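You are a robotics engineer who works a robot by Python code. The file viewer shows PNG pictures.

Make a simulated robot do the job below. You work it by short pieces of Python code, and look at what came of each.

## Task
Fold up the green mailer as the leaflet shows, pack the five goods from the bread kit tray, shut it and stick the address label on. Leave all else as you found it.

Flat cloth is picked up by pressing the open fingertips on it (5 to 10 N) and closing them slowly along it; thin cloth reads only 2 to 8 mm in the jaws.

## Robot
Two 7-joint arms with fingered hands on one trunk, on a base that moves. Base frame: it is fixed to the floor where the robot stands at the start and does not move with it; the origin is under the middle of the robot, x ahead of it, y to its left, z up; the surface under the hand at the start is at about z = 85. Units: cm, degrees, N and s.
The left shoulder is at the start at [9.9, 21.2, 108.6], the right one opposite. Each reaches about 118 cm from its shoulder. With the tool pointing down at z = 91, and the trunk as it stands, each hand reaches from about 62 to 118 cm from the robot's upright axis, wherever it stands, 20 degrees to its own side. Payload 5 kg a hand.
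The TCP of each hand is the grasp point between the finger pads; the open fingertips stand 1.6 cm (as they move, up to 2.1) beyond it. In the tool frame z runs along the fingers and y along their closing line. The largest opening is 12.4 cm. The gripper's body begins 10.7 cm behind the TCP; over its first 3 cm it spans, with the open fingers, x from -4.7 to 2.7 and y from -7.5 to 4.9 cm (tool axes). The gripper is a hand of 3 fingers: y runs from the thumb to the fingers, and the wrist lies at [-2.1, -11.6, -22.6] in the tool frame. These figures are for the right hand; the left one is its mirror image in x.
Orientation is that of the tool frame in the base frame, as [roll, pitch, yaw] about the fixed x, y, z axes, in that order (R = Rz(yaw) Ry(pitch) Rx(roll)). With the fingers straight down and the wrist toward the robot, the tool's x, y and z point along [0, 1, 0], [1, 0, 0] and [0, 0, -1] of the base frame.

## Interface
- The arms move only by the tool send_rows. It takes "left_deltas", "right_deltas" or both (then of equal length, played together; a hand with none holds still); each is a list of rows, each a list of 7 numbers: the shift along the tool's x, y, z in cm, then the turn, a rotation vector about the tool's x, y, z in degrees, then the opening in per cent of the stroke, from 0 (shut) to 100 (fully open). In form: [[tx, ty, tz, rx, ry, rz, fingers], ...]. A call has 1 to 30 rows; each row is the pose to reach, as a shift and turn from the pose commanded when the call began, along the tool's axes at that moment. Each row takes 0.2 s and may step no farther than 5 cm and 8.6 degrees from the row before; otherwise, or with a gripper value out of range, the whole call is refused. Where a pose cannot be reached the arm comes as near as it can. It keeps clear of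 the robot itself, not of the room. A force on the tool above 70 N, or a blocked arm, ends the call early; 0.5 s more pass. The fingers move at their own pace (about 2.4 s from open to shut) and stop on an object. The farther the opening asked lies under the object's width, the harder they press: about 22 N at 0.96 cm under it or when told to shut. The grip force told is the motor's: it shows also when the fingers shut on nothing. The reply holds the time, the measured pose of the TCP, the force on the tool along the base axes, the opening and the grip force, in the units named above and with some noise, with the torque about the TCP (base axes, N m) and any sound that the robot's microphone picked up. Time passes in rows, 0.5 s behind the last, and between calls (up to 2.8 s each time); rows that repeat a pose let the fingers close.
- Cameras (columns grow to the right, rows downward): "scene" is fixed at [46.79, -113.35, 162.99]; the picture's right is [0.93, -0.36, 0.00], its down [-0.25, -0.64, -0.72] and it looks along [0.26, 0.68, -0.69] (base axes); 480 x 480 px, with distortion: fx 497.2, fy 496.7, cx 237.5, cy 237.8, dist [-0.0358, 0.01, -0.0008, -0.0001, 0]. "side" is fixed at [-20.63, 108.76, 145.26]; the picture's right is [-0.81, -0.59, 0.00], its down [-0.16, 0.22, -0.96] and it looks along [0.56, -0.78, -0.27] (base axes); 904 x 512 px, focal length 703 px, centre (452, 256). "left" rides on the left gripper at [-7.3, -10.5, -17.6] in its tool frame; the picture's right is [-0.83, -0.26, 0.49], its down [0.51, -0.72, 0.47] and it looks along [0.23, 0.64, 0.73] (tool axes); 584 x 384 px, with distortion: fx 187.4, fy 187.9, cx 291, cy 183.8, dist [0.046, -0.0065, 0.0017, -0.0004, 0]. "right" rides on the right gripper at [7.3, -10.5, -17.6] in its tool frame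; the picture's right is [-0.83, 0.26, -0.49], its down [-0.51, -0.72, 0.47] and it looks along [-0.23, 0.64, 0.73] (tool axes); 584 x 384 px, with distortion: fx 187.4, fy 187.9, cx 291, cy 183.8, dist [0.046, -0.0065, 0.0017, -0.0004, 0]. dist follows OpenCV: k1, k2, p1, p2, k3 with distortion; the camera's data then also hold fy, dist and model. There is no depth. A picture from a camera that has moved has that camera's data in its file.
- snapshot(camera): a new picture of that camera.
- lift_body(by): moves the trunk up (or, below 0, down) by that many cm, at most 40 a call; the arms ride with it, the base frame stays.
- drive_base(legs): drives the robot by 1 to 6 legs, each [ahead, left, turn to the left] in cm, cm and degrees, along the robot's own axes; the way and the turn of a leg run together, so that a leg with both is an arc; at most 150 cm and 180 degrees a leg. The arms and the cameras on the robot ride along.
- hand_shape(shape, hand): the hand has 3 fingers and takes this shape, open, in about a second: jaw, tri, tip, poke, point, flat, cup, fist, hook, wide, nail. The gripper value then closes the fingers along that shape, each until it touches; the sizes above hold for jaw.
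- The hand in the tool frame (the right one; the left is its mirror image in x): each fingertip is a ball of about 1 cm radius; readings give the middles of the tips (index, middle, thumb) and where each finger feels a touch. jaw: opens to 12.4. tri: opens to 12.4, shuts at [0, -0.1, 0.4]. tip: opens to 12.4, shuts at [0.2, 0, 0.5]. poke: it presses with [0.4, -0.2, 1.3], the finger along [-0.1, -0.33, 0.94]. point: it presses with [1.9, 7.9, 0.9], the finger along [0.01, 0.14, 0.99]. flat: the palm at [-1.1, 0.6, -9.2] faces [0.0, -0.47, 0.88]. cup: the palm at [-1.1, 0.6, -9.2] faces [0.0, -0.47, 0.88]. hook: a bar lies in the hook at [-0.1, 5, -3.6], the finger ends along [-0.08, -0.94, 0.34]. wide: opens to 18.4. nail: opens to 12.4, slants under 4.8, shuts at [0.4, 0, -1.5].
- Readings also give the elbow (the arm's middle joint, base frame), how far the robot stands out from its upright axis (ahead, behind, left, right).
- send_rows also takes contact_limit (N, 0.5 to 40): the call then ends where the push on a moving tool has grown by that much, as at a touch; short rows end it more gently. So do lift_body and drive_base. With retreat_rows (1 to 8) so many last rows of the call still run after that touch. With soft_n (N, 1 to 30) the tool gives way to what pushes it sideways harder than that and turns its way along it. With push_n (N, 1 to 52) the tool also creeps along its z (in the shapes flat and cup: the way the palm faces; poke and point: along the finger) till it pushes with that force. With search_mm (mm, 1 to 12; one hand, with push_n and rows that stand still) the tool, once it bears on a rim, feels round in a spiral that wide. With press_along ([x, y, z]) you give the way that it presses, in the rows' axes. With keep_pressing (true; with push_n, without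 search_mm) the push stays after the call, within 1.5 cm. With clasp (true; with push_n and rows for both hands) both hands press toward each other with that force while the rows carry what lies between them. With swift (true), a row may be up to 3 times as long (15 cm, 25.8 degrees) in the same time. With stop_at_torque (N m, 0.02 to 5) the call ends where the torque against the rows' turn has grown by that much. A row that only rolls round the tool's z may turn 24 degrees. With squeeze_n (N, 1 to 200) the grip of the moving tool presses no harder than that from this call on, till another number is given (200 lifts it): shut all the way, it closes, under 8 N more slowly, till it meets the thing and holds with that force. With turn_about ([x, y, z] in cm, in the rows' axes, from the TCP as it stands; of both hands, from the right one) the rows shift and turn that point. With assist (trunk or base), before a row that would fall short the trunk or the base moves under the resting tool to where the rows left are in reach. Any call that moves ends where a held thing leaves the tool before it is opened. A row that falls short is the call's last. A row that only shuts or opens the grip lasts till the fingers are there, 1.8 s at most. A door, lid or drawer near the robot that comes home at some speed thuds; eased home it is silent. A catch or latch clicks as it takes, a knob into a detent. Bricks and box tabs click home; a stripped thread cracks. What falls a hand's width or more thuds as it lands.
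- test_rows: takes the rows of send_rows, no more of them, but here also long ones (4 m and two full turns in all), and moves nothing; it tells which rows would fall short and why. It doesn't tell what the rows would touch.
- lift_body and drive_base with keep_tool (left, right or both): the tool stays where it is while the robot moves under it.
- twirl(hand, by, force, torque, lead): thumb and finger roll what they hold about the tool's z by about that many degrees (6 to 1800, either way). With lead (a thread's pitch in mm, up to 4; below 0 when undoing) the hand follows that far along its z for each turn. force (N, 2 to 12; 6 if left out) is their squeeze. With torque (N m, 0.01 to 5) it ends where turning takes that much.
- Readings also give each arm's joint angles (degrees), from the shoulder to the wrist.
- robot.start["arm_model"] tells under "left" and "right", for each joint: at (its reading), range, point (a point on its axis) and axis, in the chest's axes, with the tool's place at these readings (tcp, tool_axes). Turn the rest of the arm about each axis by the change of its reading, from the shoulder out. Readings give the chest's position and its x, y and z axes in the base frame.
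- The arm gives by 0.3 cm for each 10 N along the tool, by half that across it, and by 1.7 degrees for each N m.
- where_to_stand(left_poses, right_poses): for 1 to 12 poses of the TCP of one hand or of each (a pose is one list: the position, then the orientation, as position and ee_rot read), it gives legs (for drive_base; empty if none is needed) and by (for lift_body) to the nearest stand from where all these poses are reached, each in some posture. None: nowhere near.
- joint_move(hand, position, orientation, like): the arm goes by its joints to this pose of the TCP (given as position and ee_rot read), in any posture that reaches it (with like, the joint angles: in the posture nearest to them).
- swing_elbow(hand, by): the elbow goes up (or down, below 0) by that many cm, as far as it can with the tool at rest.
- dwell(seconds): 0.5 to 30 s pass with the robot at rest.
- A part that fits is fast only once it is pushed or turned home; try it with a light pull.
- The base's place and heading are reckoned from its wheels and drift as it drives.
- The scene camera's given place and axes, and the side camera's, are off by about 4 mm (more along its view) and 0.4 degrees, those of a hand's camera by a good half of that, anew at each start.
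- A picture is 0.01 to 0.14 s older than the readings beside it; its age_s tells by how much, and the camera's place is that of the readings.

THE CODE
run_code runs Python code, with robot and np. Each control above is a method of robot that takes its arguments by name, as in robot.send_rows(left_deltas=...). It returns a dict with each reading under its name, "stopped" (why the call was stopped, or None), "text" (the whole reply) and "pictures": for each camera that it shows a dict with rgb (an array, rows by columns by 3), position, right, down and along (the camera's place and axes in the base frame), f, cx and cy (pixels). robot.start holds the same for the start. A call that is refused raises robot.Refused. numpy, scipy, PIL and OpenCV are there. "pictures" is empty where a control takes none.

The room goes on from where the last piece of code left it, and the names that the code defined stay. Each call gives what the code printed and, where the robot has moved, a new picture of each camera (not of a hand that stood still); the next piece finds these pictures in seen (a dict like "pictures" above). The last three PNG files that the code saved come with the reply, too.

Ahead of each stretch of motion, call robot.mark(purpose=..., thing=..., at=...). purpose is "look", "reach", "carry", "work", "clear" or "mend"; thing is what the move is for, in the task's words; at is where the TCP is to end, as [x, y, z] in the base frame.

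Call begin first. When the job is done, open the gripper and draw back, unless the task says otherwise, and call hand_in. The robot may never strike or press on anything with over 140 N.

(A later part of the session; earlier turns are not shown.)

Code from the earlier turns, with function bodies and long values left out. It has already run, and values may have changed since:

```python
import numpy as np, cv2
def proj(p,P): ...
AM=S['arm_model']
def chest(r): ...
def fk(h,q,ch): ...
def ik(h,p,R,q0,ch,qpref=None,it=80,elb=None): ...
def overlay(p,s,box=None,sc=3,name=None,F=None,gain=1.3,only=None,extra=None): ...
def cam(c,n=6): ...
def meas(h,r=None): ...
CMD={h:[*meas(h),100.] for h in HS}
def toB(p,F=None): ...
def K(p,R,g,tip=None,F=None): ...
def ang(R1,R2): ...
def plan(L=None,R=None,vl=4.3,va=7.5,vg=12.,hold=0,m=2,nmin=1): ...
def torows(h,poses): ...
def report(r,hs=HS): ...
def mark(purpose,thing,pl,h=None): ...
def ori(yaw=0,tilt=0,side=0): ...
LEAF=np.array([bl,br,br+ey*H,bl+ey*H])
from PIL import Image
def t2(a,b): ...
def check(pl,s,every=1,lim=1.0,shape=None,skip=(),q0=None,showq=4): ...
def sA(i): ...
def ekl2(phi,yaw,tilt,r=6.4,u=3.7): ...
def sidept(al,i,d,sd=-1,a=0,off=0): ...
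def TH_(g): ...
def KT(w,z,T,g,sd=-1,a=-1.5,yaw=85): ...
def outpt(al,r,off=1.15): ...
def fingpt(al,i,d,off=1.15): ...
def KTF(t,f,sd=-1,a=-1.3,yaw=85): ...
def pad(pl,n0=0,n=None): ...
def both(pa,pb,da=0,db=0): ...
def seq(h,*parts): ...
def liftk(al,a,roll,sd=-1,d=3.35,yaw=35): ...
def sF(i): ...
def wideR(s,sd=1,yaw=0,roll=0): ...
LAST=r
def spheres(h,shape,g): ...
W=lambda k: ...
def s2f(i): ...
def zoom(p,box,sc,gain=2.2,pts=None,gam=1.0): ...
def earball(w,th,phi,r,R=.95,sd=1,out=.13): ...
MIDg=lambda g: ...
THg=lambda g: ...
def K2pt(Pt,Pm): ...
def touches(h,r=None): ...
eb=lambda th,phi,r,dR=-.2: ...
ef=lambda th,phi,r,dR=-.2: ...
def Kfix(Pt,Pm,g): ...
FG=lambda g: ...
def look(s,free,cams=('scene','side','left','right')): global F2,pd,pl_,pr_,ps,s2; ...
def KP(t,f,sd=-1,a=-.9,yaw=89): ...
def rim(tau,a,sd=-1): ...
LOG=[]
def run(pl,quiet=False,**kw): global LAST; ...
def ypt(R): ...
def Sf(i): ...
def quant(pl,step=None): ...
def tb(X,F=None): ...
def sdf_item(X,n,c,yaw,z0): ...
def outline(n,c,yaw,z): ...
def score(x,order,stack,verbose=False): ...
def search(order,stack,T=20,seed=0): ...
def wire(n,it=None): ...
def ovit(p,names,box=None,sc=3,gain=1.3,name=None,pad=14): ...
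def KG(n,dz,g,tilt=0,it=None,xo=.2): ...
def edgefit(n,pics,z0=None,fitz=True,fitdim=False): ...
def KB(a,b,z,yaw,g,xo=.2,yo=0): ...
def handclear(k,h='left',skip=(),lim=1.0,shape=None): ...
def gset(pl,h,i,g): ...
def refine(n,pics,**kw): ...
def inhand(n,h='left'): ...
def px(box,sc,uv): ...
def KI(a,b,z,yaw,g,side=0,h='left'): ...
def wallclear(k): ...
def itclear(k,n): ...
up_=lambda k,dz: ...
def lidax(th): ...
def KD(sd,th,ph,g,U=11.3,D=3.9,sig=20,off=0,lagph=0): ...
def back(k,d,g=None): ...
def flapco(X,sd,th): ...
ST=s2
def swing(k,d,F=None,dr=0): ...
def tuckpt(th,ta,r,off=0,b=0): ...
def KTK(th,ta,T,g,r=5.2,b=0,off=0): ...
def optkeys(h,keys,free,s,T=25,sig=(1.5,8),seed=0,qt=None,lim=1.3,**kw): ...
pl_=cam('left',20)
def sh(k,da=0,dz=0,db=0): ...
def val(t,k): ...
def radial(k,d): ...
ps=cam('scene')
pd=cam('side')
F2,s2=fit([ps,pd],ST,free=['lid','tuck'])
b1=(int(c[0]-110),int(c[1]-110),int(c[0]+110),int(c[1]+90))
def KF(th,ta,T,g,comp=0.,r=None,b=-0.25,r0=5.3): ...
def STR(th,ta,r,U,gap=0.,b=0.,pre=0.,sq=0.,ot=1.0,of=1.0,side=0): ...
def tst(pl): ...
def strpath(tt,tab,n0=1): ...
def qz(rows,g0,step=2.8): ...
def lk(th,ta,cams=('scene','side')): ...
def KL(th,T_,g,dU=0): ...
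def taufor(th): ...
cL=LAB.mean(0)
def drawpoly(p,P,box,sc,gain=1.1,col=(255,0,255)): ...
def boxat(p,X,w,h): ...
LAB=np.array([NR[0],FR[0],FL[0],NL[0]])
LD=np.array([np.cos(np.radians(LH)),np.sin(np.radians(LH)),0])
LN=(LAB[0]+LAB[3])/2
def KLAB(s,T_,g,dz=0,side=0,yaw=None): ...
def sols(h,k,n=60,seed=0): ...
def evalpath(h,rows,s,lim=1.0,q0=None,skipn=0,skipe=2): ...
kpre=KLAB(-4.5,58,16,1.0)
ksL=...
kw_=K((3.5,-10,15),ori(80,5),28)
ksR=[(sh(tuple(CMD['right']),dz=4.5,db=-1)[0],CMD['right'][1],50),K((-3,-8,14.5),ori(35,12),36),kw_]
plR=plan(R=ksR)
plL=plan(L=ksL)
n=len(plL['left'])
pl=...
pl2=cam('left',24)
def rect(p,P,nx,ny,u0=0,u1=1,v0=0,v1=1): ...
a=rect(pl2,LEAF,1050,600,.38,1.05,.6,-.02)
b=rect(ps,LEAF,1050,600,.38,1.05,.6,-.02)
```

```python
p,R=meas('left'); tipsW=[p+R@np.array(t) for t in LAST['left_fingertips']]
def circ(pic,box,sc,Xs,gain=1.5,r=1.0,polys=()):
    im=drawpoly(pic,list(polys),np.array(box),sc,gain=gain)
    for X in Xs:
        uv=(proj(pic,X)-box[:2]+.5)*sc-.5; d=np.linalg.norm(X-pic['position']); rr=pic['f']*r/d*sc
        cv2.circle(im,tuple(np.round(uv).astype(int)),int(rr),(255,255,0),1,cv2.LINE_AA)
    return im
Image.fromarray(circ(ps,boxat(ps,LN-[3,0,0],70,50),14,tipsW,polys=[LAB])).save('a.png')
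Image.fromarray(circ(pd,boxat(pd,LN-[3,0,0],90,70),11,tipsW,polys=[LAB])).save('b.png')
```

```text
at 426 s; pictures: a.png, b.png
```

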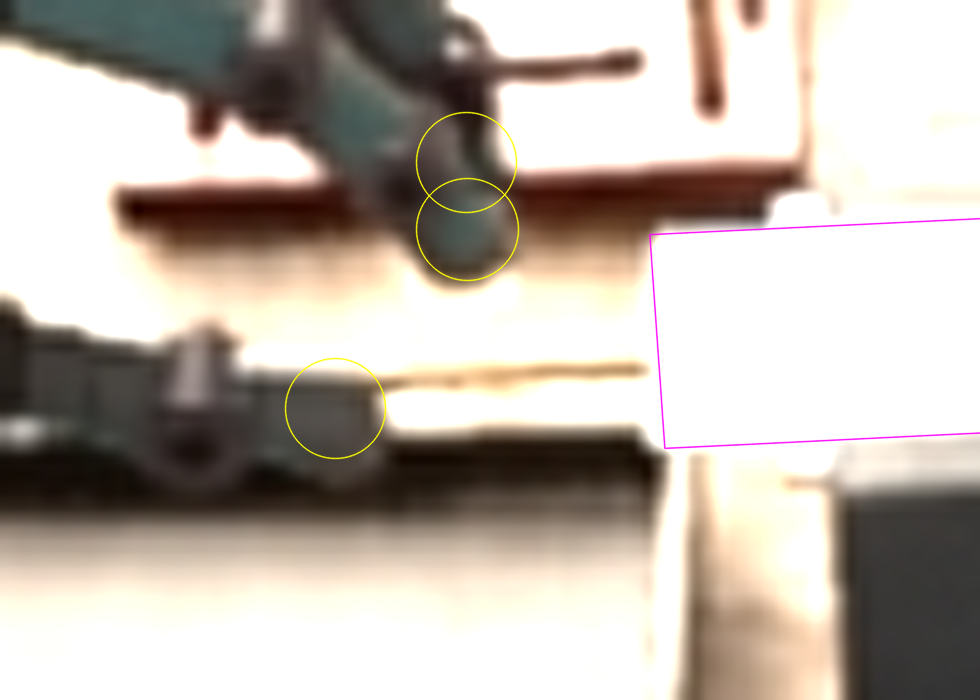

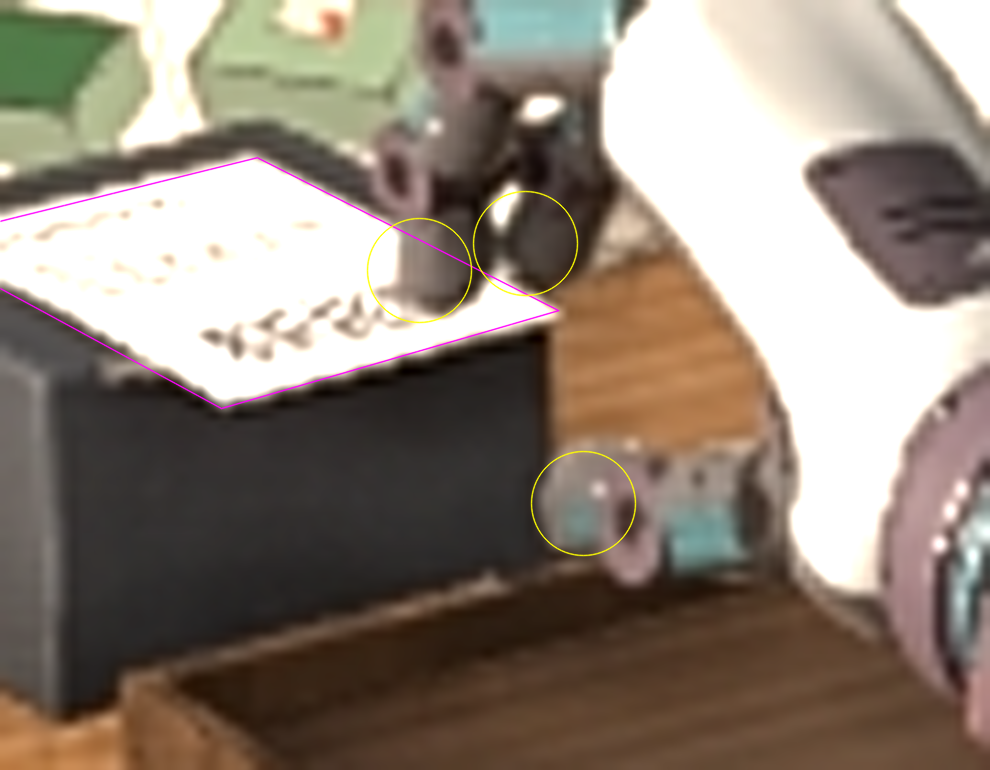

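```python
LT=np.array([-LD[1],LD[0],0]); LN=LN+LT*.55; LAB=LAB+LT*.55
pl=plan(L=[KLAB(-1.5,58,16,.3),KLAB(1.55,58,16,.15)],vl=2.0)
pl['left']+=[KLAB(1.55,58,0,z) for z in (.15,.2,.3,.4,.5,.5)]
check(pl,ST,every=2,lim=1,showq=4)
mark('reach','address label',pl); r=run(pl,squeeze_n=10); touches('left')
ps=cam('scene'); pd=cam('side'); pl_=cam('left',12)
Image.fromarray(drawpoly(ps,[LAB],boxat(ps,cL-[4,0,0],90,60),11,gain=.9)).save('a.png')
Image.fromarray(drawpoly(pd,[LAB],boxat(pd,cL,110,80),9)).save('b.png')
Image.fromarray(drawpoly(pl_,[LAB],np.array([230,130,400,290]),6,gain=1.5)).save('c.png')
```

```text
0  l[-19.6  50.2   8.4] g16  q[-46, 0, 37, 125, 23, 16, 7] elb[-84.  29.  22.] | 
2  l[-17.4  51.3   7.9] g16  | 
4  l[-14.9  52.1   7.7] g16 l.arm0/tray:2.8 q[-40, 4, 38, 122, 24, 12, 6] elb[-80.  31.  18.] idxtip/block:1.5 | 
6  l[-14.4  52.3   7.7] g0 l.arm0/tray:2.6 idxtip/block:0.4 | 
8  l[-14.4  52.3   7.9] g0 l.arm0/tray:2.8 q[-39, 4, 38, 122, 24, 12, 6] elb[-80.  31.  18.] idxtip/block:0.6 | 
10  l[-14.4  52.3   8.1] g0 l.arm0/tray:3.0 idxtip/block:0.7 | 
11  l[-14.4  52.3   8.1] g0 l.arm0/tray:3.0 q[-39, 4, 39, 122, 24, 11, 6] elb[-80.  31.  18.] idxtip/block:0.7 | 
t 429.6 stopped: None
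left tcp [-14.51  52.44   8.08] lag [-0.08  0.18 -0.  ] 0.5 F [2.2 3.7 2.1] w 0.22 gf 9.5 elb [-80.  31.  18.] q [-39, 4, 39, 122, 24, 12, 6]
   tips [[-0.91, 0.85, 0.59], [1.52, 0.87, 0.45], [0.02, -0.97, 0.18]] box [[-13.33, 51.86, 8.49], [-14.17, 54.14, 8.59], [-14.86, 52.35, 7.16]]
right tcp [  3.43 -10.12  15.14] lag [-0.07 -0.12  0.14] 0.4 F [-0.7  0.9 -1.2] w 3.48 gf 0.0 elb [-25. -57.  41.] q [82, 41, -88, 106, 98, -48, -36]
   tips [[0.86, 2.62, 0.49], [-1.51, 2.67, 0.41], [0.0, -2.84, 0.41]] box [[3.04, -7.35, 14.88], [5.38, -7.72, 14.98], [2.95, -12.86, 14.47]]
   >> left_touch: [[-0.96, 0.17, 0.76], [1.67, 0.28, 0.8], [0.04, -0.3, -0.28]]
   >> left joints allow a turn about the tool's z of: [80.0, -30.0]
idx ball [-13.33  51.86   8.49] touch-ball [-0.19 -0.11 -0.67]
mid ball [-14.17  54.14   8.59] touch-ball [-0.06  0.14 -0.69]
th ball [-14.86  52.35   7.16] touch-ball [-0.04  0.    0.81]
meanF None
at 430 s; pictures: scene, left, side, a.png, b.png, c.png
```

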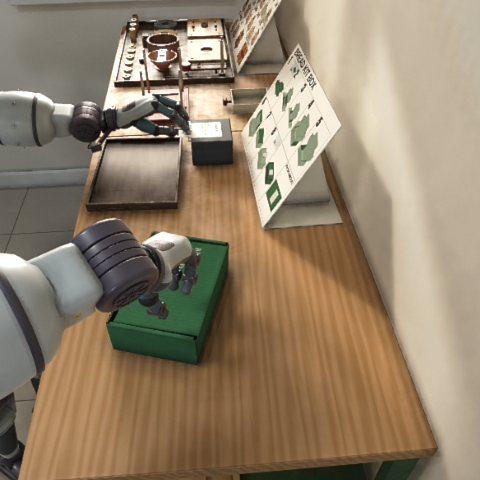

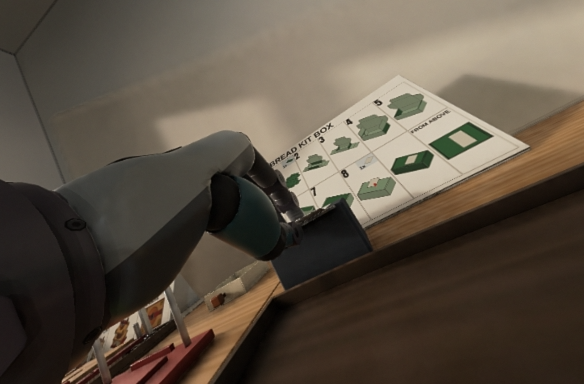

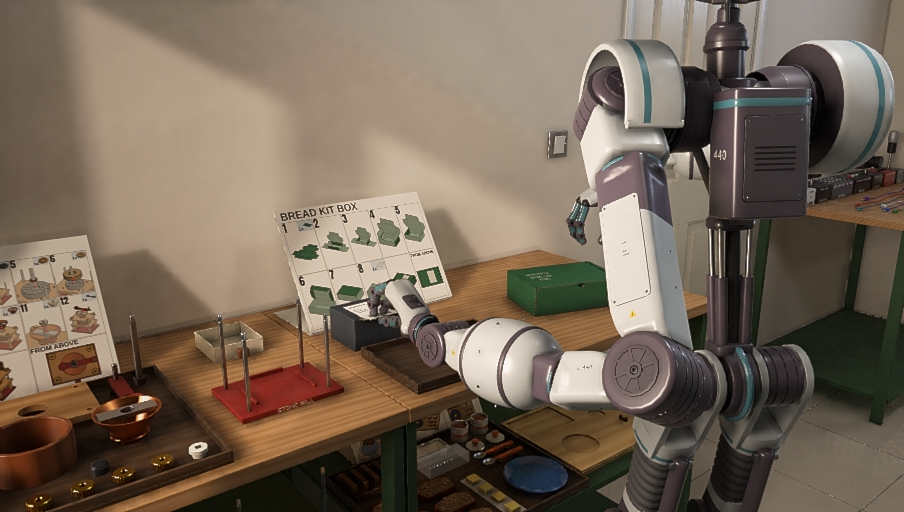

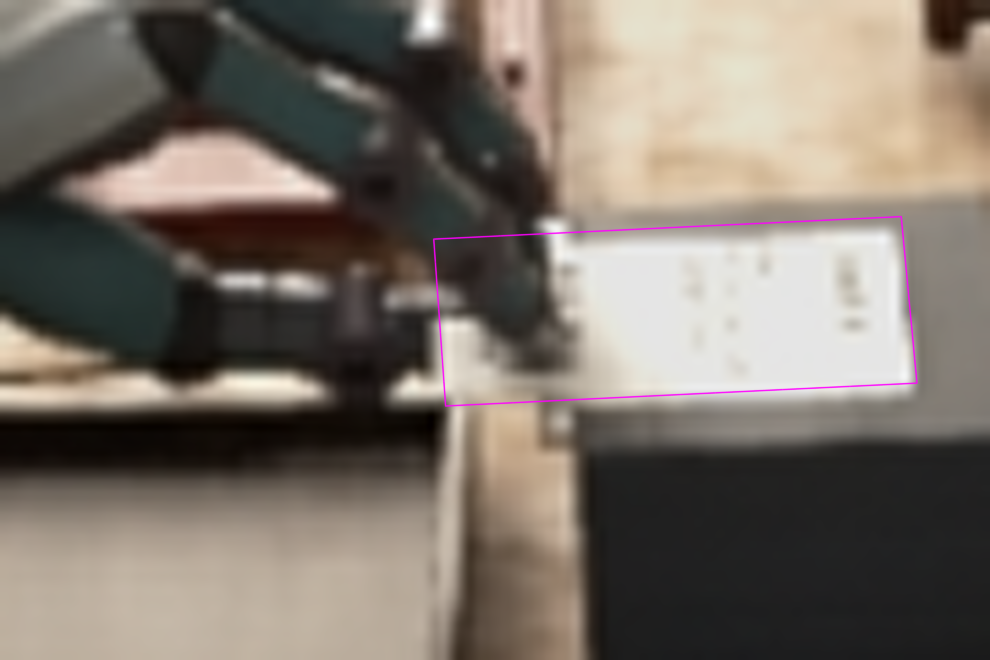

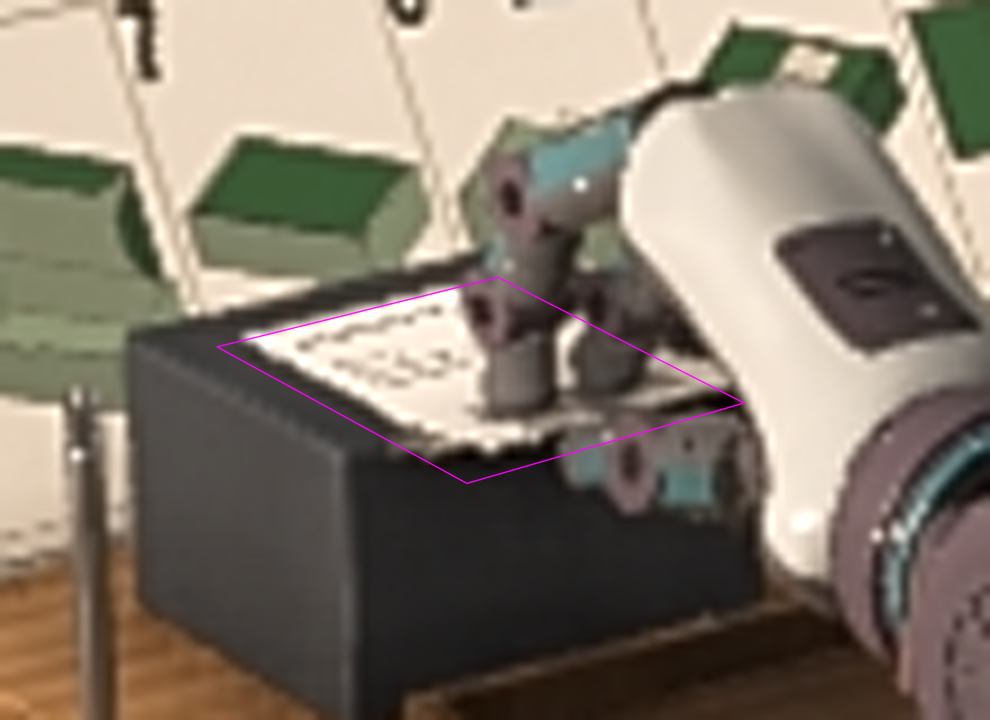

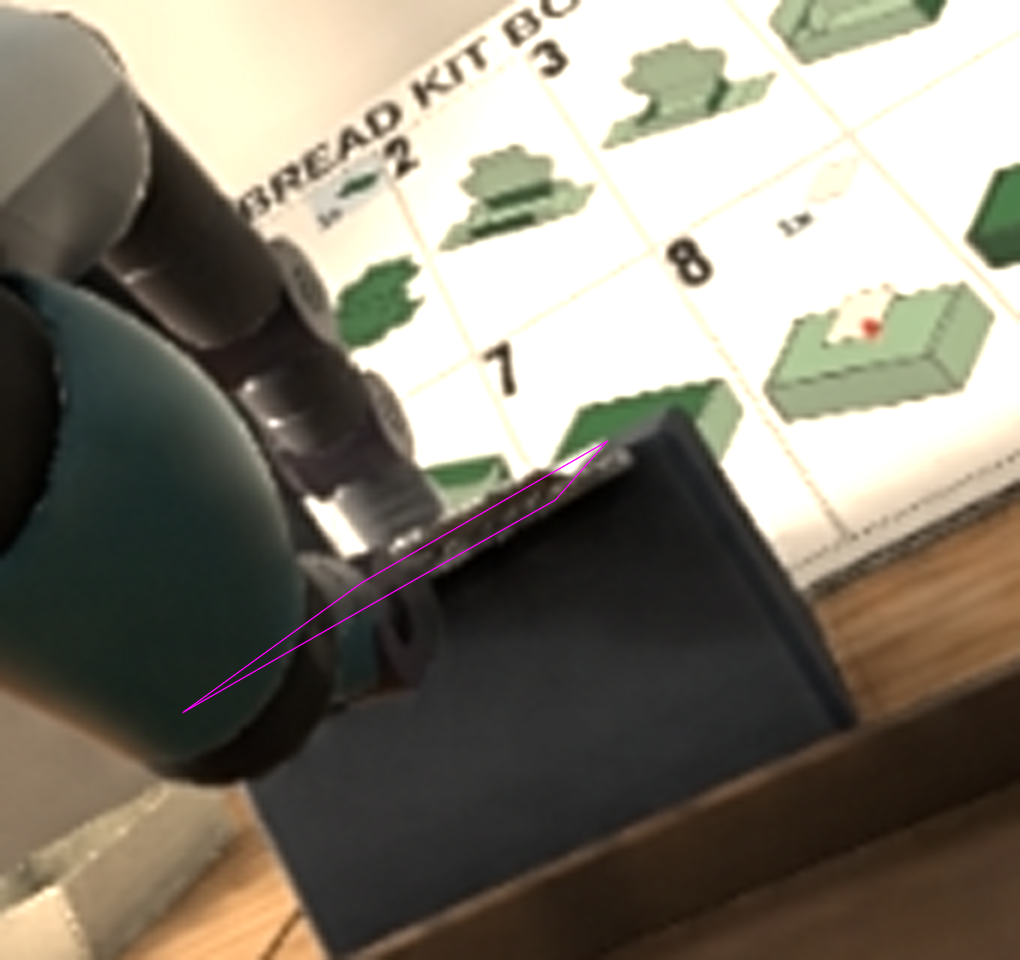

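```python
pl={'left':[KLAB(1.55+0.055*(z-.5)**2,58,0,z) for z in (.7,1.0,1.4,1.9,2.5,3.2,3.9,4.5,4.9)]}
mark('work','address label: peel it off the dispenser',pl); r=run(pl,contact_limit=9); touches('left')
ps=cam('scene'); pd=cam('side'); pl_=cam('left',12)
Image.fromarray(drawpoly(ps,[LAB],boxat(ps,cL-[4,0,-2],90,60),11,gain=.9)).save('a.png')
Image.fromarray(drawpoly(pd,[LAB],boxat(pd,cL+[0,0,2],110,80),9)).save('b.png')
Image.fromarray(drawpoly(pl_,[LAB],np.array([230,130,400,290]),6,gain=1.5)).save('c.png')
```

```text
t 432.1 stopped: None
left tcp [-13.57  52.63  12.5 ] lag [-0.15  0.05  0.02] 0.5 F [-0.6 -0.4 -0.6] w 0.0 gf 7.7 elb [-80.  31.  18.] q [-39, 4, 42, 127, 25, 6, 7]
   tips [[-0.78, 0.5, 0.42], [1.59, 0.64, 0.48], [-0.02, -1.0, 0.26]] box [[-12.74, 52.07, 12.7], [-13.34, 54.37, 12.79], [-13.86, 52.52, 11.52]]
right tcp [  3.41 -10.15  15.17] lag [-0.09 -0.15  0.17] 0.4 F [ 0.1 -0.4 -0.5] w 3.48 gf 0.1 elb [-26. -57.  41.] q [82, 41, -88, 106, 98, -48, -36]
   tips [[0.86, 2.62, 0.49], [-1.51, 2.67, 0.41], [0.0, -2.84, 0.41]] box [[3.03, -7.39, 14.91], [5.37, -7.75, 15.01], [2.94, -12.9, 14.5]]
   >> left_touch: [[-0.69, -0.26, 0.45], [0.94, 0.14, 0.35], [-0.2, -0.22, 0.46]]
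   >> left joints allow a turn about the tool's z of: [70.0, -30.0]
idx ball [-12.74  52.07  12.7 ] touch-ball [-0.39 -0.03 -0.66]
mid ball [-13.34  54.37  12.79] touch-ball [-0.16 -0.73 -0.36]
th ball [-13.86  52.52  11.52] touch-ball [0.61 0.   0.55]
meanF None
at 432 s; pictures: scene, left, side, a.png, b.png, c.png
```

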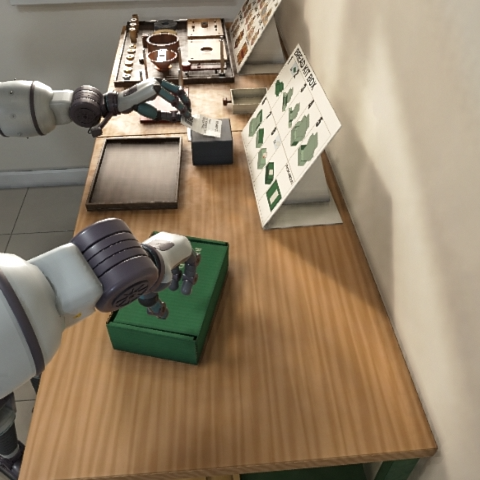

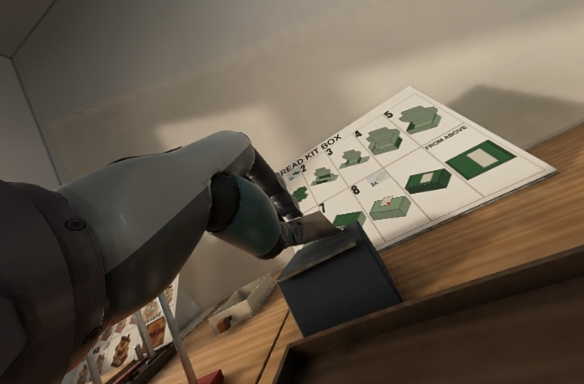

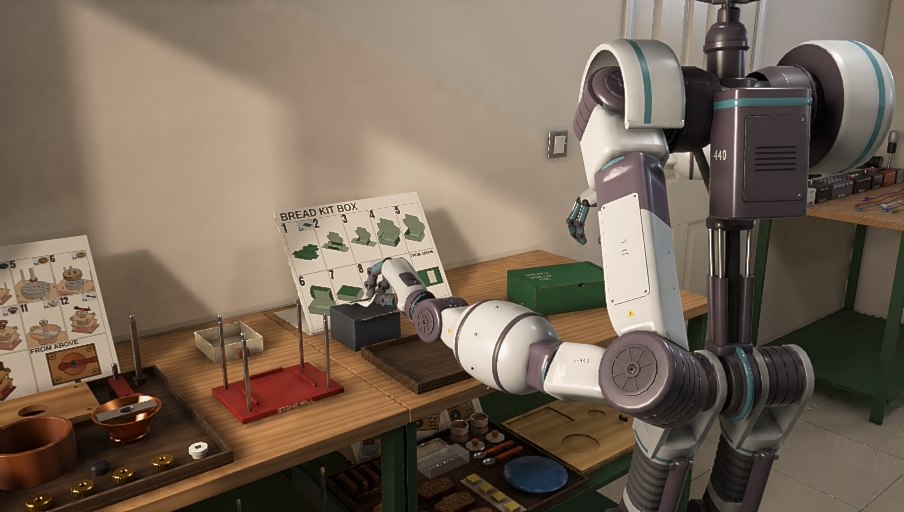

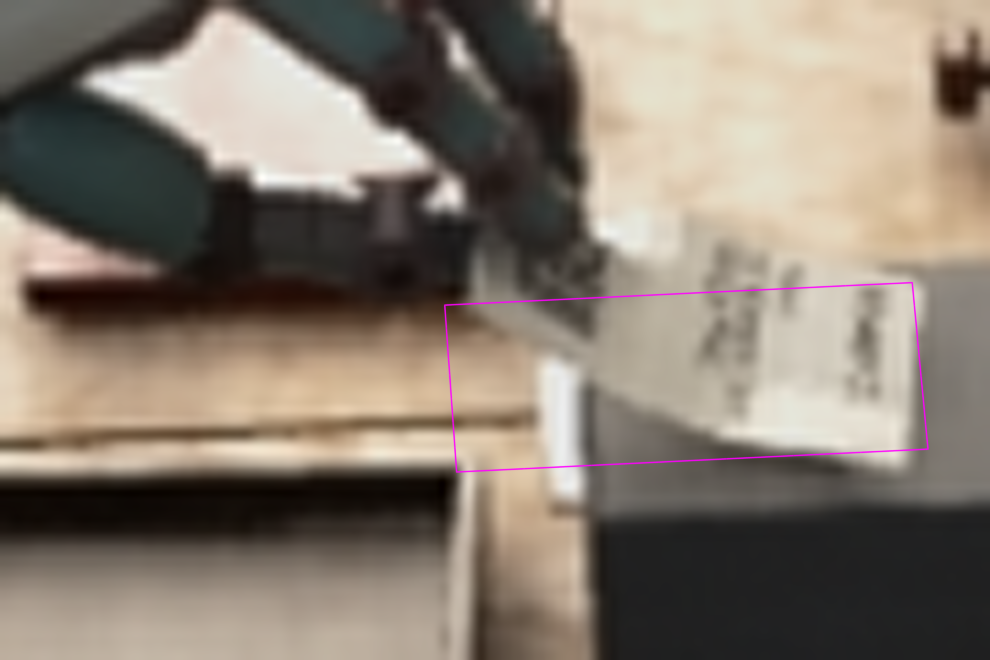

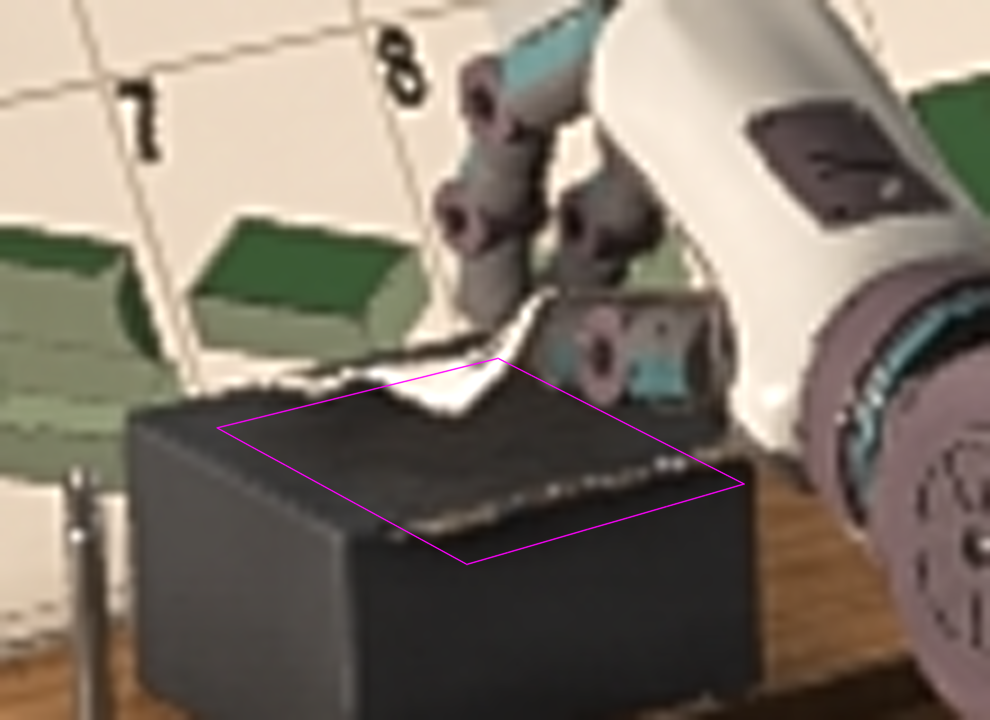

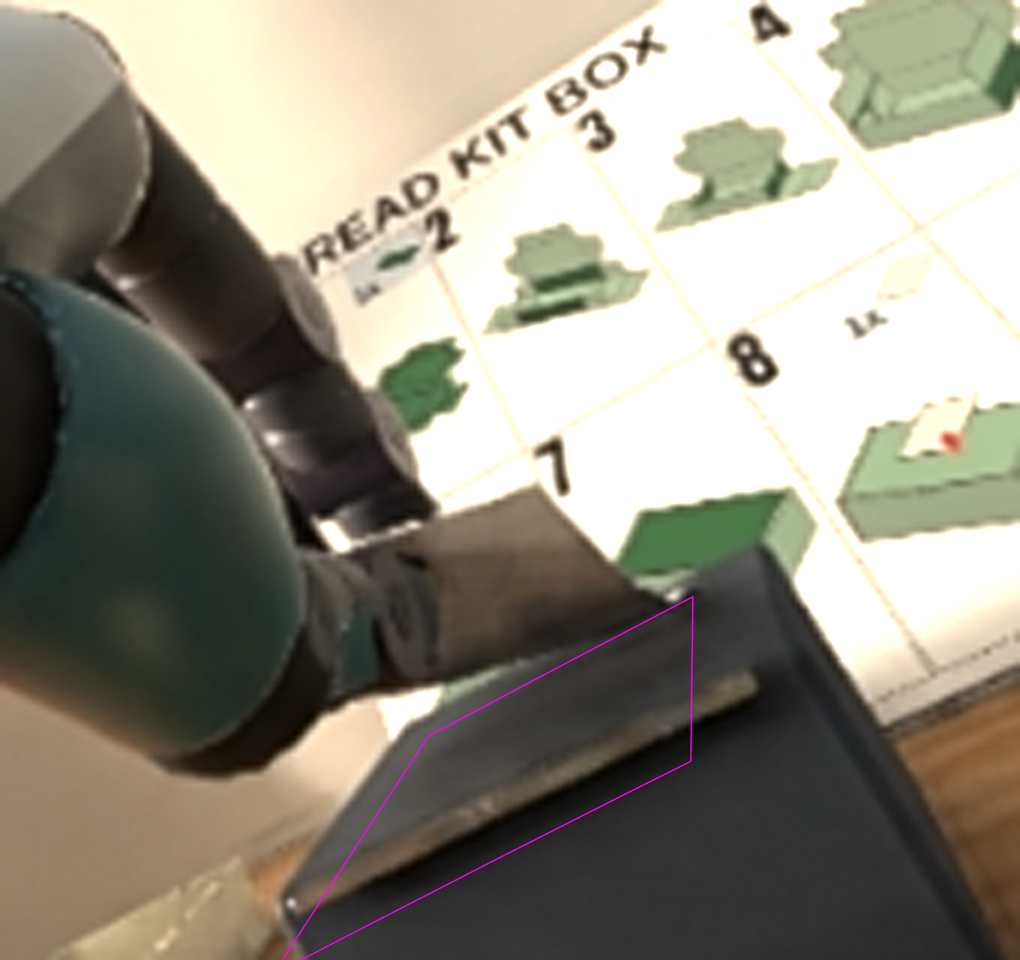

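```python
k0=tuple(CMD['left'])
khov=K((-5,-2,18.5),ori(0,58),0)
best=None
for name,mid in (('A',K((-5,26,17.5),ori(8,58),0)),('B',K((-5,26,17.5),ori(-5,58,-8),0)),('C',K((-4,26,17.5),ori(18,55,8),0))):
    ks=[sh(k0,da=.3,dz=5),K((-11,44,18),ori(15,58),0),mid,khov]
    pl=plan(L=ks,vl=3.6); c,q=evalpath('left',pl['left'],ST); print(name,len(pl['left']),round(c,1),q.round(0),tst(pl)); check(pl,ST,every=3,lim=2,showq=3)
```

```text
A 19 42.9 [-28. -23. -12. 136. -10.  -4. -20.] every row is in reach
0  l[-13.4  52.6  13.7] g0  q[-39, 4, 42, 128, 25, 4, 7] elb[-80.  32.  18.] | 
3  l[-11.7  47.1  18. ] g0  q[-36, 1, 41, 136, 23, -4, 5] elb[-79.  29.  17.] | 
6  l[-8.2 36.9 17.8] g0  q[-31, -4, 31, 140, 17, -8, 0] elb[-76.  23.  13.] | 
9  l[-5.  26.7 17.5] g0  q[-26, -9, 20, 141, 11, -10, -6] elb[-73.  18.  11.] | 
12  l[-5.  15.9 17.6] g0  q[-27, -16, 7, 142, 4, -9, -13] elb[-74.  11.  13.] | 
15  l[-5.   5.2 18.1] g0  q[-28, -23, -5, 139, -3, -7, -19] elb[-74.   5.  15.] | 
18  l[-5.  -2.  18.5] g0  IKERR q[-28, -23, -12, 136, -14, -4, -15] elb[-75.   5.  15.] | 
B 19 26.9 [-28. -23. -12. 136. -10.  -4. -20.] every row is in reach
0  l[-13.4  52.6  13.7] g0  q[-39, 4, 42, 128, 25, 4, 7] elb[-80.  32.  18.] | 
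3  l[-11.7  47.1  18. ] g0  q[-36, 1, 41, 136, 23, -4, 5] elb[-79.  29.  16.] | 
6  l[-8.2 36.9 17.8] g0  q[-36, 6, 31, 138, 23, -4, 4] elb[-77.  32.  16.] | 
9  l[-5.  26.7 17.5] g0  q[-35, 19, 21, 137, 26, -1, 6] elb[-73.  41.  17.] | 
12  l[-5.  15.9 17.6] g0  q[-29, 6, 9, 141, 17, -9, -2] elb[-73.  30.  12.] | 
15  l[-5.   5.2 18.1] g0  q[-26, -12, -4, 140, 3, -11, -12] elb[-73.  14.  12.] | 
18  l[-5.  -2.  18.5] g0  IKERR q[-28, -23, -12, 136, -13, -4, -17] elb[-75.   5.  15.] | 
C 20 209.2 [-27. -23. -14. 136. -49.  -7.  20.] every row is in reach
0  l[-13.4  52.6  13.6] g0  q[-39, 4, 42, 128, 25, 4, 7] elb[-80.  32.  18.] | 
3  l[-11.9  47.6  17.9] g0  q[-37, 2, 42, 136, 24, -3, 6] elb[-79.  29.  17.] | 
6  l[-8.4 38.  17.9] g0  q[-28, -10, 33, 141, 14, -11, -3] elb[-74.  18.  12.] | 
9  l[-4.3 28.6 17.5] g0  IKERR q[-18, -23, 22, 142, -9, -14, -8] elb[-68.   6.  11.] | 
12  l[-4.  18.4 17.6] g0  IKERR q[-22, -23, 5, 140, -57, -13, 29] elb[-71.   5.  13.] | 
15  l[-4.3  8.2 17.9] g0  q[-26, -23, -9, 138, -76, -17, 47] elb[-73.   5.  14.] | 
18  l[-4.9 -0.9 18.4] g0  q[-25, -18, -16, 136, -72, -14, 45] elb[-73.   8.  13.] | 
19  l[-5.  -2.  18.5] g0  q[-25, -17, -17, 136, -71, -14, 45] elb[-73.   9.  12.] |
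at 432 s; pictures: scene, side
```

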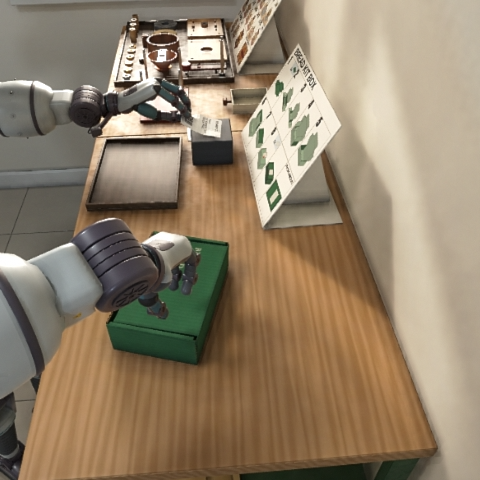

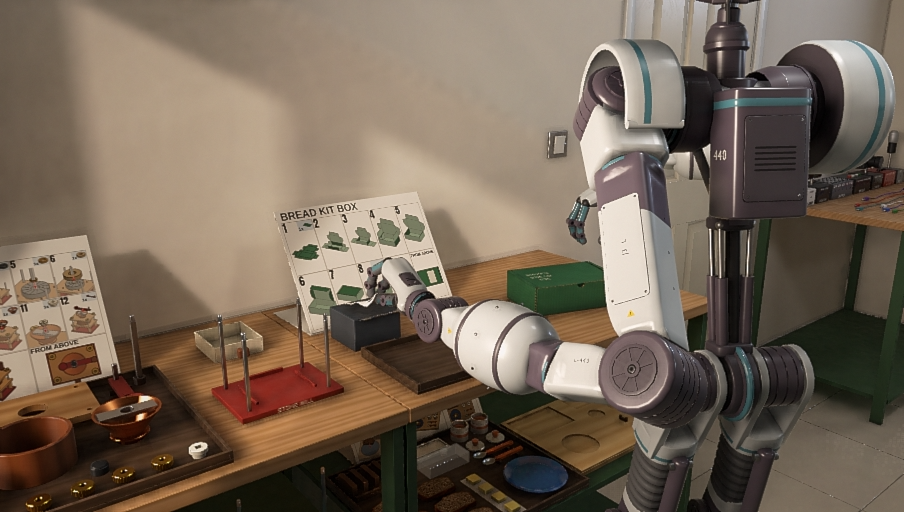

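```python
def evalpath(h,rows,s,lim=1.0,q0=None,skipn=0,skipe=2):
    ch=chest(LAST); q=np.array(q0 if q0 is not None else LAST[h+'_joint angles'],float); rg=np.array(AM[h]['range']); c=0
    for i,(p,R,g) in enumerate(rows):
        q1,ep,er,pts=ik(h,p,R,q,ch,it=5); dq=np.abs(q1-q); q=q1
        c+=(dq**2).sum()/400+5*ep+er+(np.maximum(0,5-np.minimum(q-rg[:,0],rg[:,1]-q))**2).sum()/20+.25
        e,w=toB(pts[3]),toB(pts[5]); X=np.linspace(e,w,6); d=np.linalg.norm(X[:,:2]-[-55,-1],axis=1).min(); c+=.05*max(0,24-d)**2+2*max(0,9-w[2])**2
        tb=toB(p); 
        if i>2: c+=2*max(0,17-tb[2])**2+max(0,tb[0]+2)**2
    return c,q
out=[]
for name,m1,m2,qt in (('P',K((-11,44,18),ori(8,70),0),K((-5,24,17.5),ori(0,72,10),0),[0,28,-48,132,103,62,-98]),
                      ('N',K((-11,44,18),ori(5,42),0),K((-5,24,17.5),ori(-5,36,0),0),[-5,22,-40,132,-75,-55,70])):
    for seed in (0,1):
        ks=optkeys('left',[sh(k0,da=.3,dz=5),m1,m2,khov],[1,2],ST,T=20,seed=seed,qt=np.array(qt),vl=3.8)
        pl=plan(L=ks,vl=3.8); out.append(ks); print(name,len(pl['left']),[toB(k[0]).round(0).tolist() for k in ks],[round(ang(k[1],k0[1])) for k in ks],tst(pl))
```

```text
left 170 tries 156.8 -> 93.8 [-28. -23. -12. 136. -14.  -4. -16.]
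P 20 [[-13.0, 53.0, 17.0], [-12.0, 46.0, 23.0], [-5.0, 24.0, 21.0], [-5.0, -2.0, 18.0]] [0, 23, 41, 17] every row is in reach
left 209 tries 156.8 -> 93.2 [-28. -23. -13. 136. -21.  -5.  -8.]
P 23 [[-13.0, 53.0, 17.0], [-18.0, 43.0, 23.0], [-5.0, 24.0, 20.0], [-5.0, -2.0, 18.0]] [0, 37, 47, 17] left hand would fall short: row 21 (row 21: the arm would meet the robot's body; short by 2.4 cm and 4.0 degrees; another posture of the arm reaches the last pose; with assist the robot looks for a place from which the rows are in reach)
left 196 tries 310.9 -> 84.8 [-28. -23. -13. 136. -26.  -5.  -3.]
N 27 [[-13.0, 53.0, 17.0], [-6.0, 45.0, 27.0], [-5.0, 22.0, 19.0], [-5.0, -2.0, 18.0]] [0, 53, 49, 17] left hand would fall short: row 25 (row 25: the arm would meet the robot's body; short by 1.8 cm and 3.0 degrees; another posture of the arm reaches the last pose; with assist the robot looks for a place from which the rows are in reach)
left 212 tries 310.9 -> 75.1 [-27. -21. -15. 136. -62.  -9.  35.]
N 25 [[-13.0, 53.0, 17.0], [-8.0, 45.0, 20.0], [-2.0, 22.0, 17.0], [-5.0, -2.0, 18.0]] [0, 42, 66, 17] left hand would fall short: row 20, 21 (row 20: joint 4 at its end (1 is at the shoulder); short by 1.0 cm and 3.0 degrees; another posture of the arm reaches the last pose; with assist the robot looks for a place from which the rows are in reach)
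at 432 s; pictures: scene, side
```

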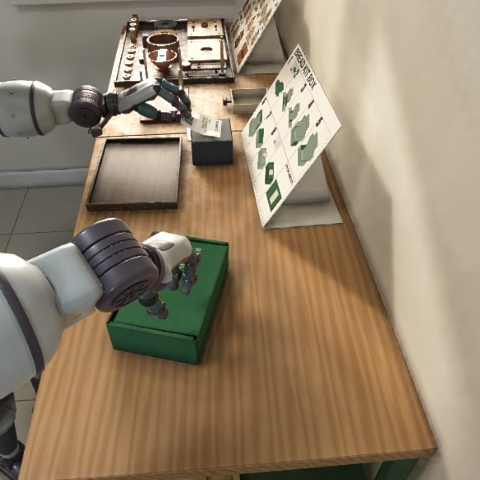

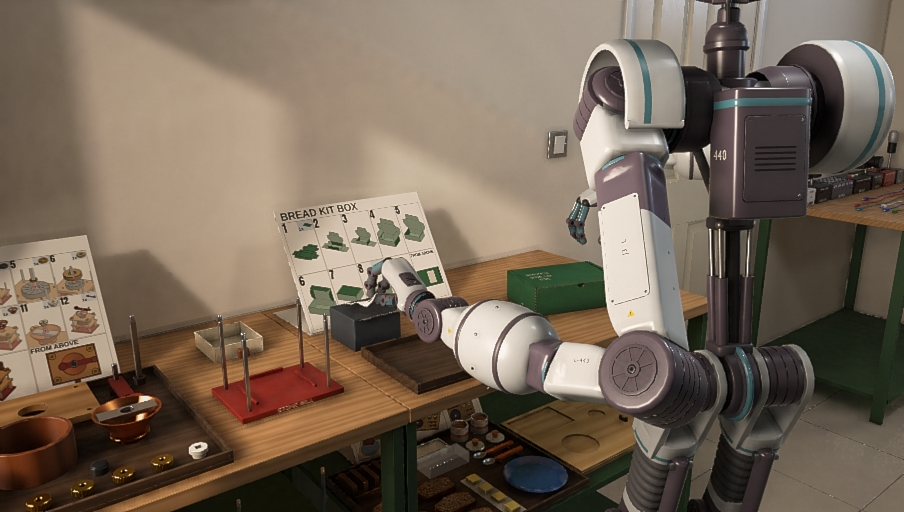

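```python
ch=chest(LAST); q0=np.array(LAST['left_joint angles'],float)
def swivel(h,k,q,dz):
    q=q.copy(); z0=fk(h,q,ch)[2][3][2]
    for it in range(400):
        pp,RR,pts,axs=fk(h,q,ch)
        if (pts[3][2]-z0-dz)*np.sign(dz)>=0: break
        J=np.vstack([np.cross(axs,pp-pts).T,axs.T*30]); nv=np.linalg.svd(J)[2][-1]
        if (fk(h,q+nv*.5,ch)[2][3][2]-pts[3][2])*dz<0: nv=-nv
        q=ik(h,k[0],k[1],q+nv*1.5,ch,it=4)[0]
    return q
ks=[sh(k0,da=.3,dz=5),K((-11,44,18),ori(13,58),0),K((-5,24,17.5),ori(4,58),0),khov]; pl=plan(L=ks,vl=3.8)
for dz in (6,10,15):
    qs=swivel('left',k0,q0,dz); print(dz,qs.round(0),toB(fk('left',qs,ch)[2][3]).round(0),round(evalpath('left',pl['left'],ST,q0=qs)[0],1))
    check(pl,ST,every=4,lim=2,showq=4,q0={'left':qs})
```

```text
6 [-47.  15.  35. 127.  76.  18. -39.] [-81.  40.  24.] 18.4
0  l[-13.4  52.6  13.7] g0  q[-47, 14, 36, 128, 79, 16, -41] elb[-81.  40.  24.] | 
4  l[-10.9  43.6  18. ] g0  q[-46, 14, 31, 138, 105, 15, -73] elb[-80.  40.  23.] | 
8  l[-6.  30.1 17.6] g0  q[-38, 22, 13, 141, 113, 27, -90] elb[-73.  44.  19.] | 
12  l[-5.  15.9 17.6] g0  q[-27, 20, -8, 142, 111, 34, -105] elb[-68.  39.  13.] | 
16  l[-5.   1.6 18.3] g0  q[-18, 9, -25, 138, 105, 39, -117] elb[-65.  29.   8.] | 
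18  l[-5.  -2.  18.5] g0  q[-16, 6, -29, 136, 103, 39, -119] elb[-64.  26.   7.] | 
10 [-53.  22.  31. 127.  84.  27. -43.] [-80.  46.  29.] 13.9
0  l[-13.4  52.6  13.7] g0  q[-53, 22, 33, 128, 86, 26, -45] elb[-80.  46.  29.] | 
4  l[-10.9  43.6  18. ] g0  q[-51, 23, 28, 138, 102, 26, -66] elb[-79.  46.  27.] | 
8  l[-6.  30.1 17.6] g0  q[-39, 28, 10, 141, 110, 33, -85] elb[-72.  48.  22.] | 
12  l[-5.  15.9 17.6] g0  q[-26, 25, -10, 142, 110, 39, -102] elb[-66.  43.  14.] | 
16  l[-5.   1.6 18.3] g0  q[-16, 13, -28, 138, 105, 43, -115] elb[-62.  32.   8.] | 
18  l[-5.  -2.  18.5] g0  q[-13, 10, -31, 136, 103, 44, -117] elb[-61.  29.   7.] | 
15 [-58.  31.  28. 127.  90.  38. -44.] [-78.  52.  34.] 11.1
0  l[-13.4  52.6  13.7] g0  q[-59, 31, 29, 128, 91, 38, -46] elb[-78.  52.  34.] | 
4  l[-10.9  43.6  18. ] g0  q[-57, 33, 25, 138, 101, 38, -61] elb[-76.  53.  33.] | 
8  l[-6.  30.1 17.6] g0  q[-41, 38, 7, 141, 108, 42, -80] elb[-68.  54.  25.] | 
12  l[-5.  15.9 17.6] g0  q[-24, 32, -15, 142, 109, 47, -98] elb[-62.  47.  16.] | 
16  l[-5.   1.6 18.3] g0  q[-12, 19, -32, 138, 105, 50, -113] elb[-59.  35.   8.] | 
18  l[-5.  -2.  18.5] g0  q[-10, 15, -35, 136, 104, 50, -115] elb[-58.  32.   7.] |
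at 432 s; pictures: none, as the robot has not moved
```

```python
khov=K((-5,1,17.5),ori(0,58),0)
robot.mark(purpose='carry',thing='address label',at=[round(float(x),1) for x in khov[0]])
r=robot.swing_elbow(hand='left',by=12); LAST=r; LOG.append(r['text']); report(r,('left',))
ks=[sh(k0,da=.3,dz=4.5),K((-10.5,44,17.5),ori(13,58),0),K((-3.5,24,17.2),ori(4,58),0),khov]; pl=plan(L=ks,vl=3.8)
check(pl,ST,every=3,lim=2,showq=3); t=tst(pl); print(t)
if t.startswith('every'):
    r=run(pl); touches('left')
    ps=cam('scene'); pd=cam('side'); pl_=cam('left',12); pr_=cam('right',12)
    Image.fromarray(zoom(pl_,(200,100,460,320),4,gain=1.5)).save('a.png')
    Image.fromarray(zoom(pr_,(120,60,380,300),4,gain=1.3)).save('b.png')
    Image.fromarray(zoom(pd,(490,190,650,320),6,gain=1.3)).save('c.png')
```

```text
t 434.3 stopped: None
left tcp [-13.71  52.64  12.37] lag [-0.29  0.07 -0.11] 0.4 F [ 0.2 -0.1  0. ] w 0.0 gf 7.7 elb [-80.  47.  29.] q [-54, 24, 30, 127, 85, 29, -44]
   tips [[-0.86, 0.54, 0.48], [1.64, 0.62, 0.54], [-0.02, -1.0, 0.26]] box [[-12.79, 52.03, 12.57], [-13.45, 54.44, 12.61], [-14.0, 52.53, 11.39]]
   >> left_touch: [[-0.68, -0.23, 0.35], [0.95, 0.1, 0.37], [-0.18, -0.1, 0.41]]
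0  l[-13.4  52.6  13.7] g0  q[-54, 24, 32, 128, 87, 28, -45] elb[-80.  47.  30.] | 
3  l[-11.3  46.6  17.5] g0  q[-53, 24, 30, 135, 99, 27, -61] elb[-79.  47.  29.] | 
6  l[-7.3 36.5 17.4] g0  q[-45, 28, 18, 139, 107, 31, -76] elb[-74.  49.  25.] | 
9  l[-3.7 26.3 17.2] g0  q[-33, 31, 3, 139, 112, 36, -90] elb[-67.  48.  19.] | 
12  l[-3.6 15.4 17.2] g0  q[-24, 26, -12, 140, 111, 41, -102] elb[-64.  43.  14.] | 
15  l[-4.4  4.6 17.4] g0  q[-17, 18, -25, 138, 106, 44, -111] elb[-62.  35.   9.] | 
17  l[-5.   1.  17.5] g0  q[-15, 14, -29, 137, 104, 44, -113] elb[-62.  32.   8.] | 
every row is in reach
t 438.4 stopped: None
left tcp [-4.78  0.96 17.29] lag [ 0.22 -0.04 -0.21] 0.6 F [ 0.1  0.1 -0.7] w 0.0 gf 6.8 elb [-62.  32.   8.] q [-15, 13, -29, 136, 103, 44, -114]
   tips [[-0.79, 0.62, 0.63], [1.57, 0.7, 0.47], [0.02, -0.91, 0.32]] box [[-3.91, 0.18, 17.48], [-4.03, 2.54, 17.64], [-5.0, 0.99, 16.35]]
right tcp [  3.32 -10.02  14.9 ] lag [-0.18 -0.02 -0.1 ] 0.2 F [-0.  -0.9 -0.1] w 3.48 gf 0.2 elb [-25. -57.  41.] q [81, 41, -88, 106, 98, -48, -36]
   tips [[0.86, 2.62, 0.49], [-1.51, 2.67, 0.41], [0.0, -2.84, 0.41]] box [[2.92, -7.26, 14.64], [5.27, -7.62, 14.73], [2.84, -12.77, 14.24]]
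   >> left_touch: [[-0.73, -0.24, 0.45], [0.92, 0.27, 0.41], [-0.18, -0.05, 0.4]]
   >> left joints allow a turn about the tool's z of: [50.0, -10.0]
idx ball [-3.91  0.18 17.48] touch-ball [-0.61  0.06 -0.63]
mid ball [-4.03  2.54 17.64] touch-ball [-0.27 -0.65 -0.34]
th ball [-5.    0.99 16.35] touch-ball [ 0.53 -0.2   0.69]
meanF None
at 438 s; pictures: scene, left, side, a.png, b.png, c.png
```

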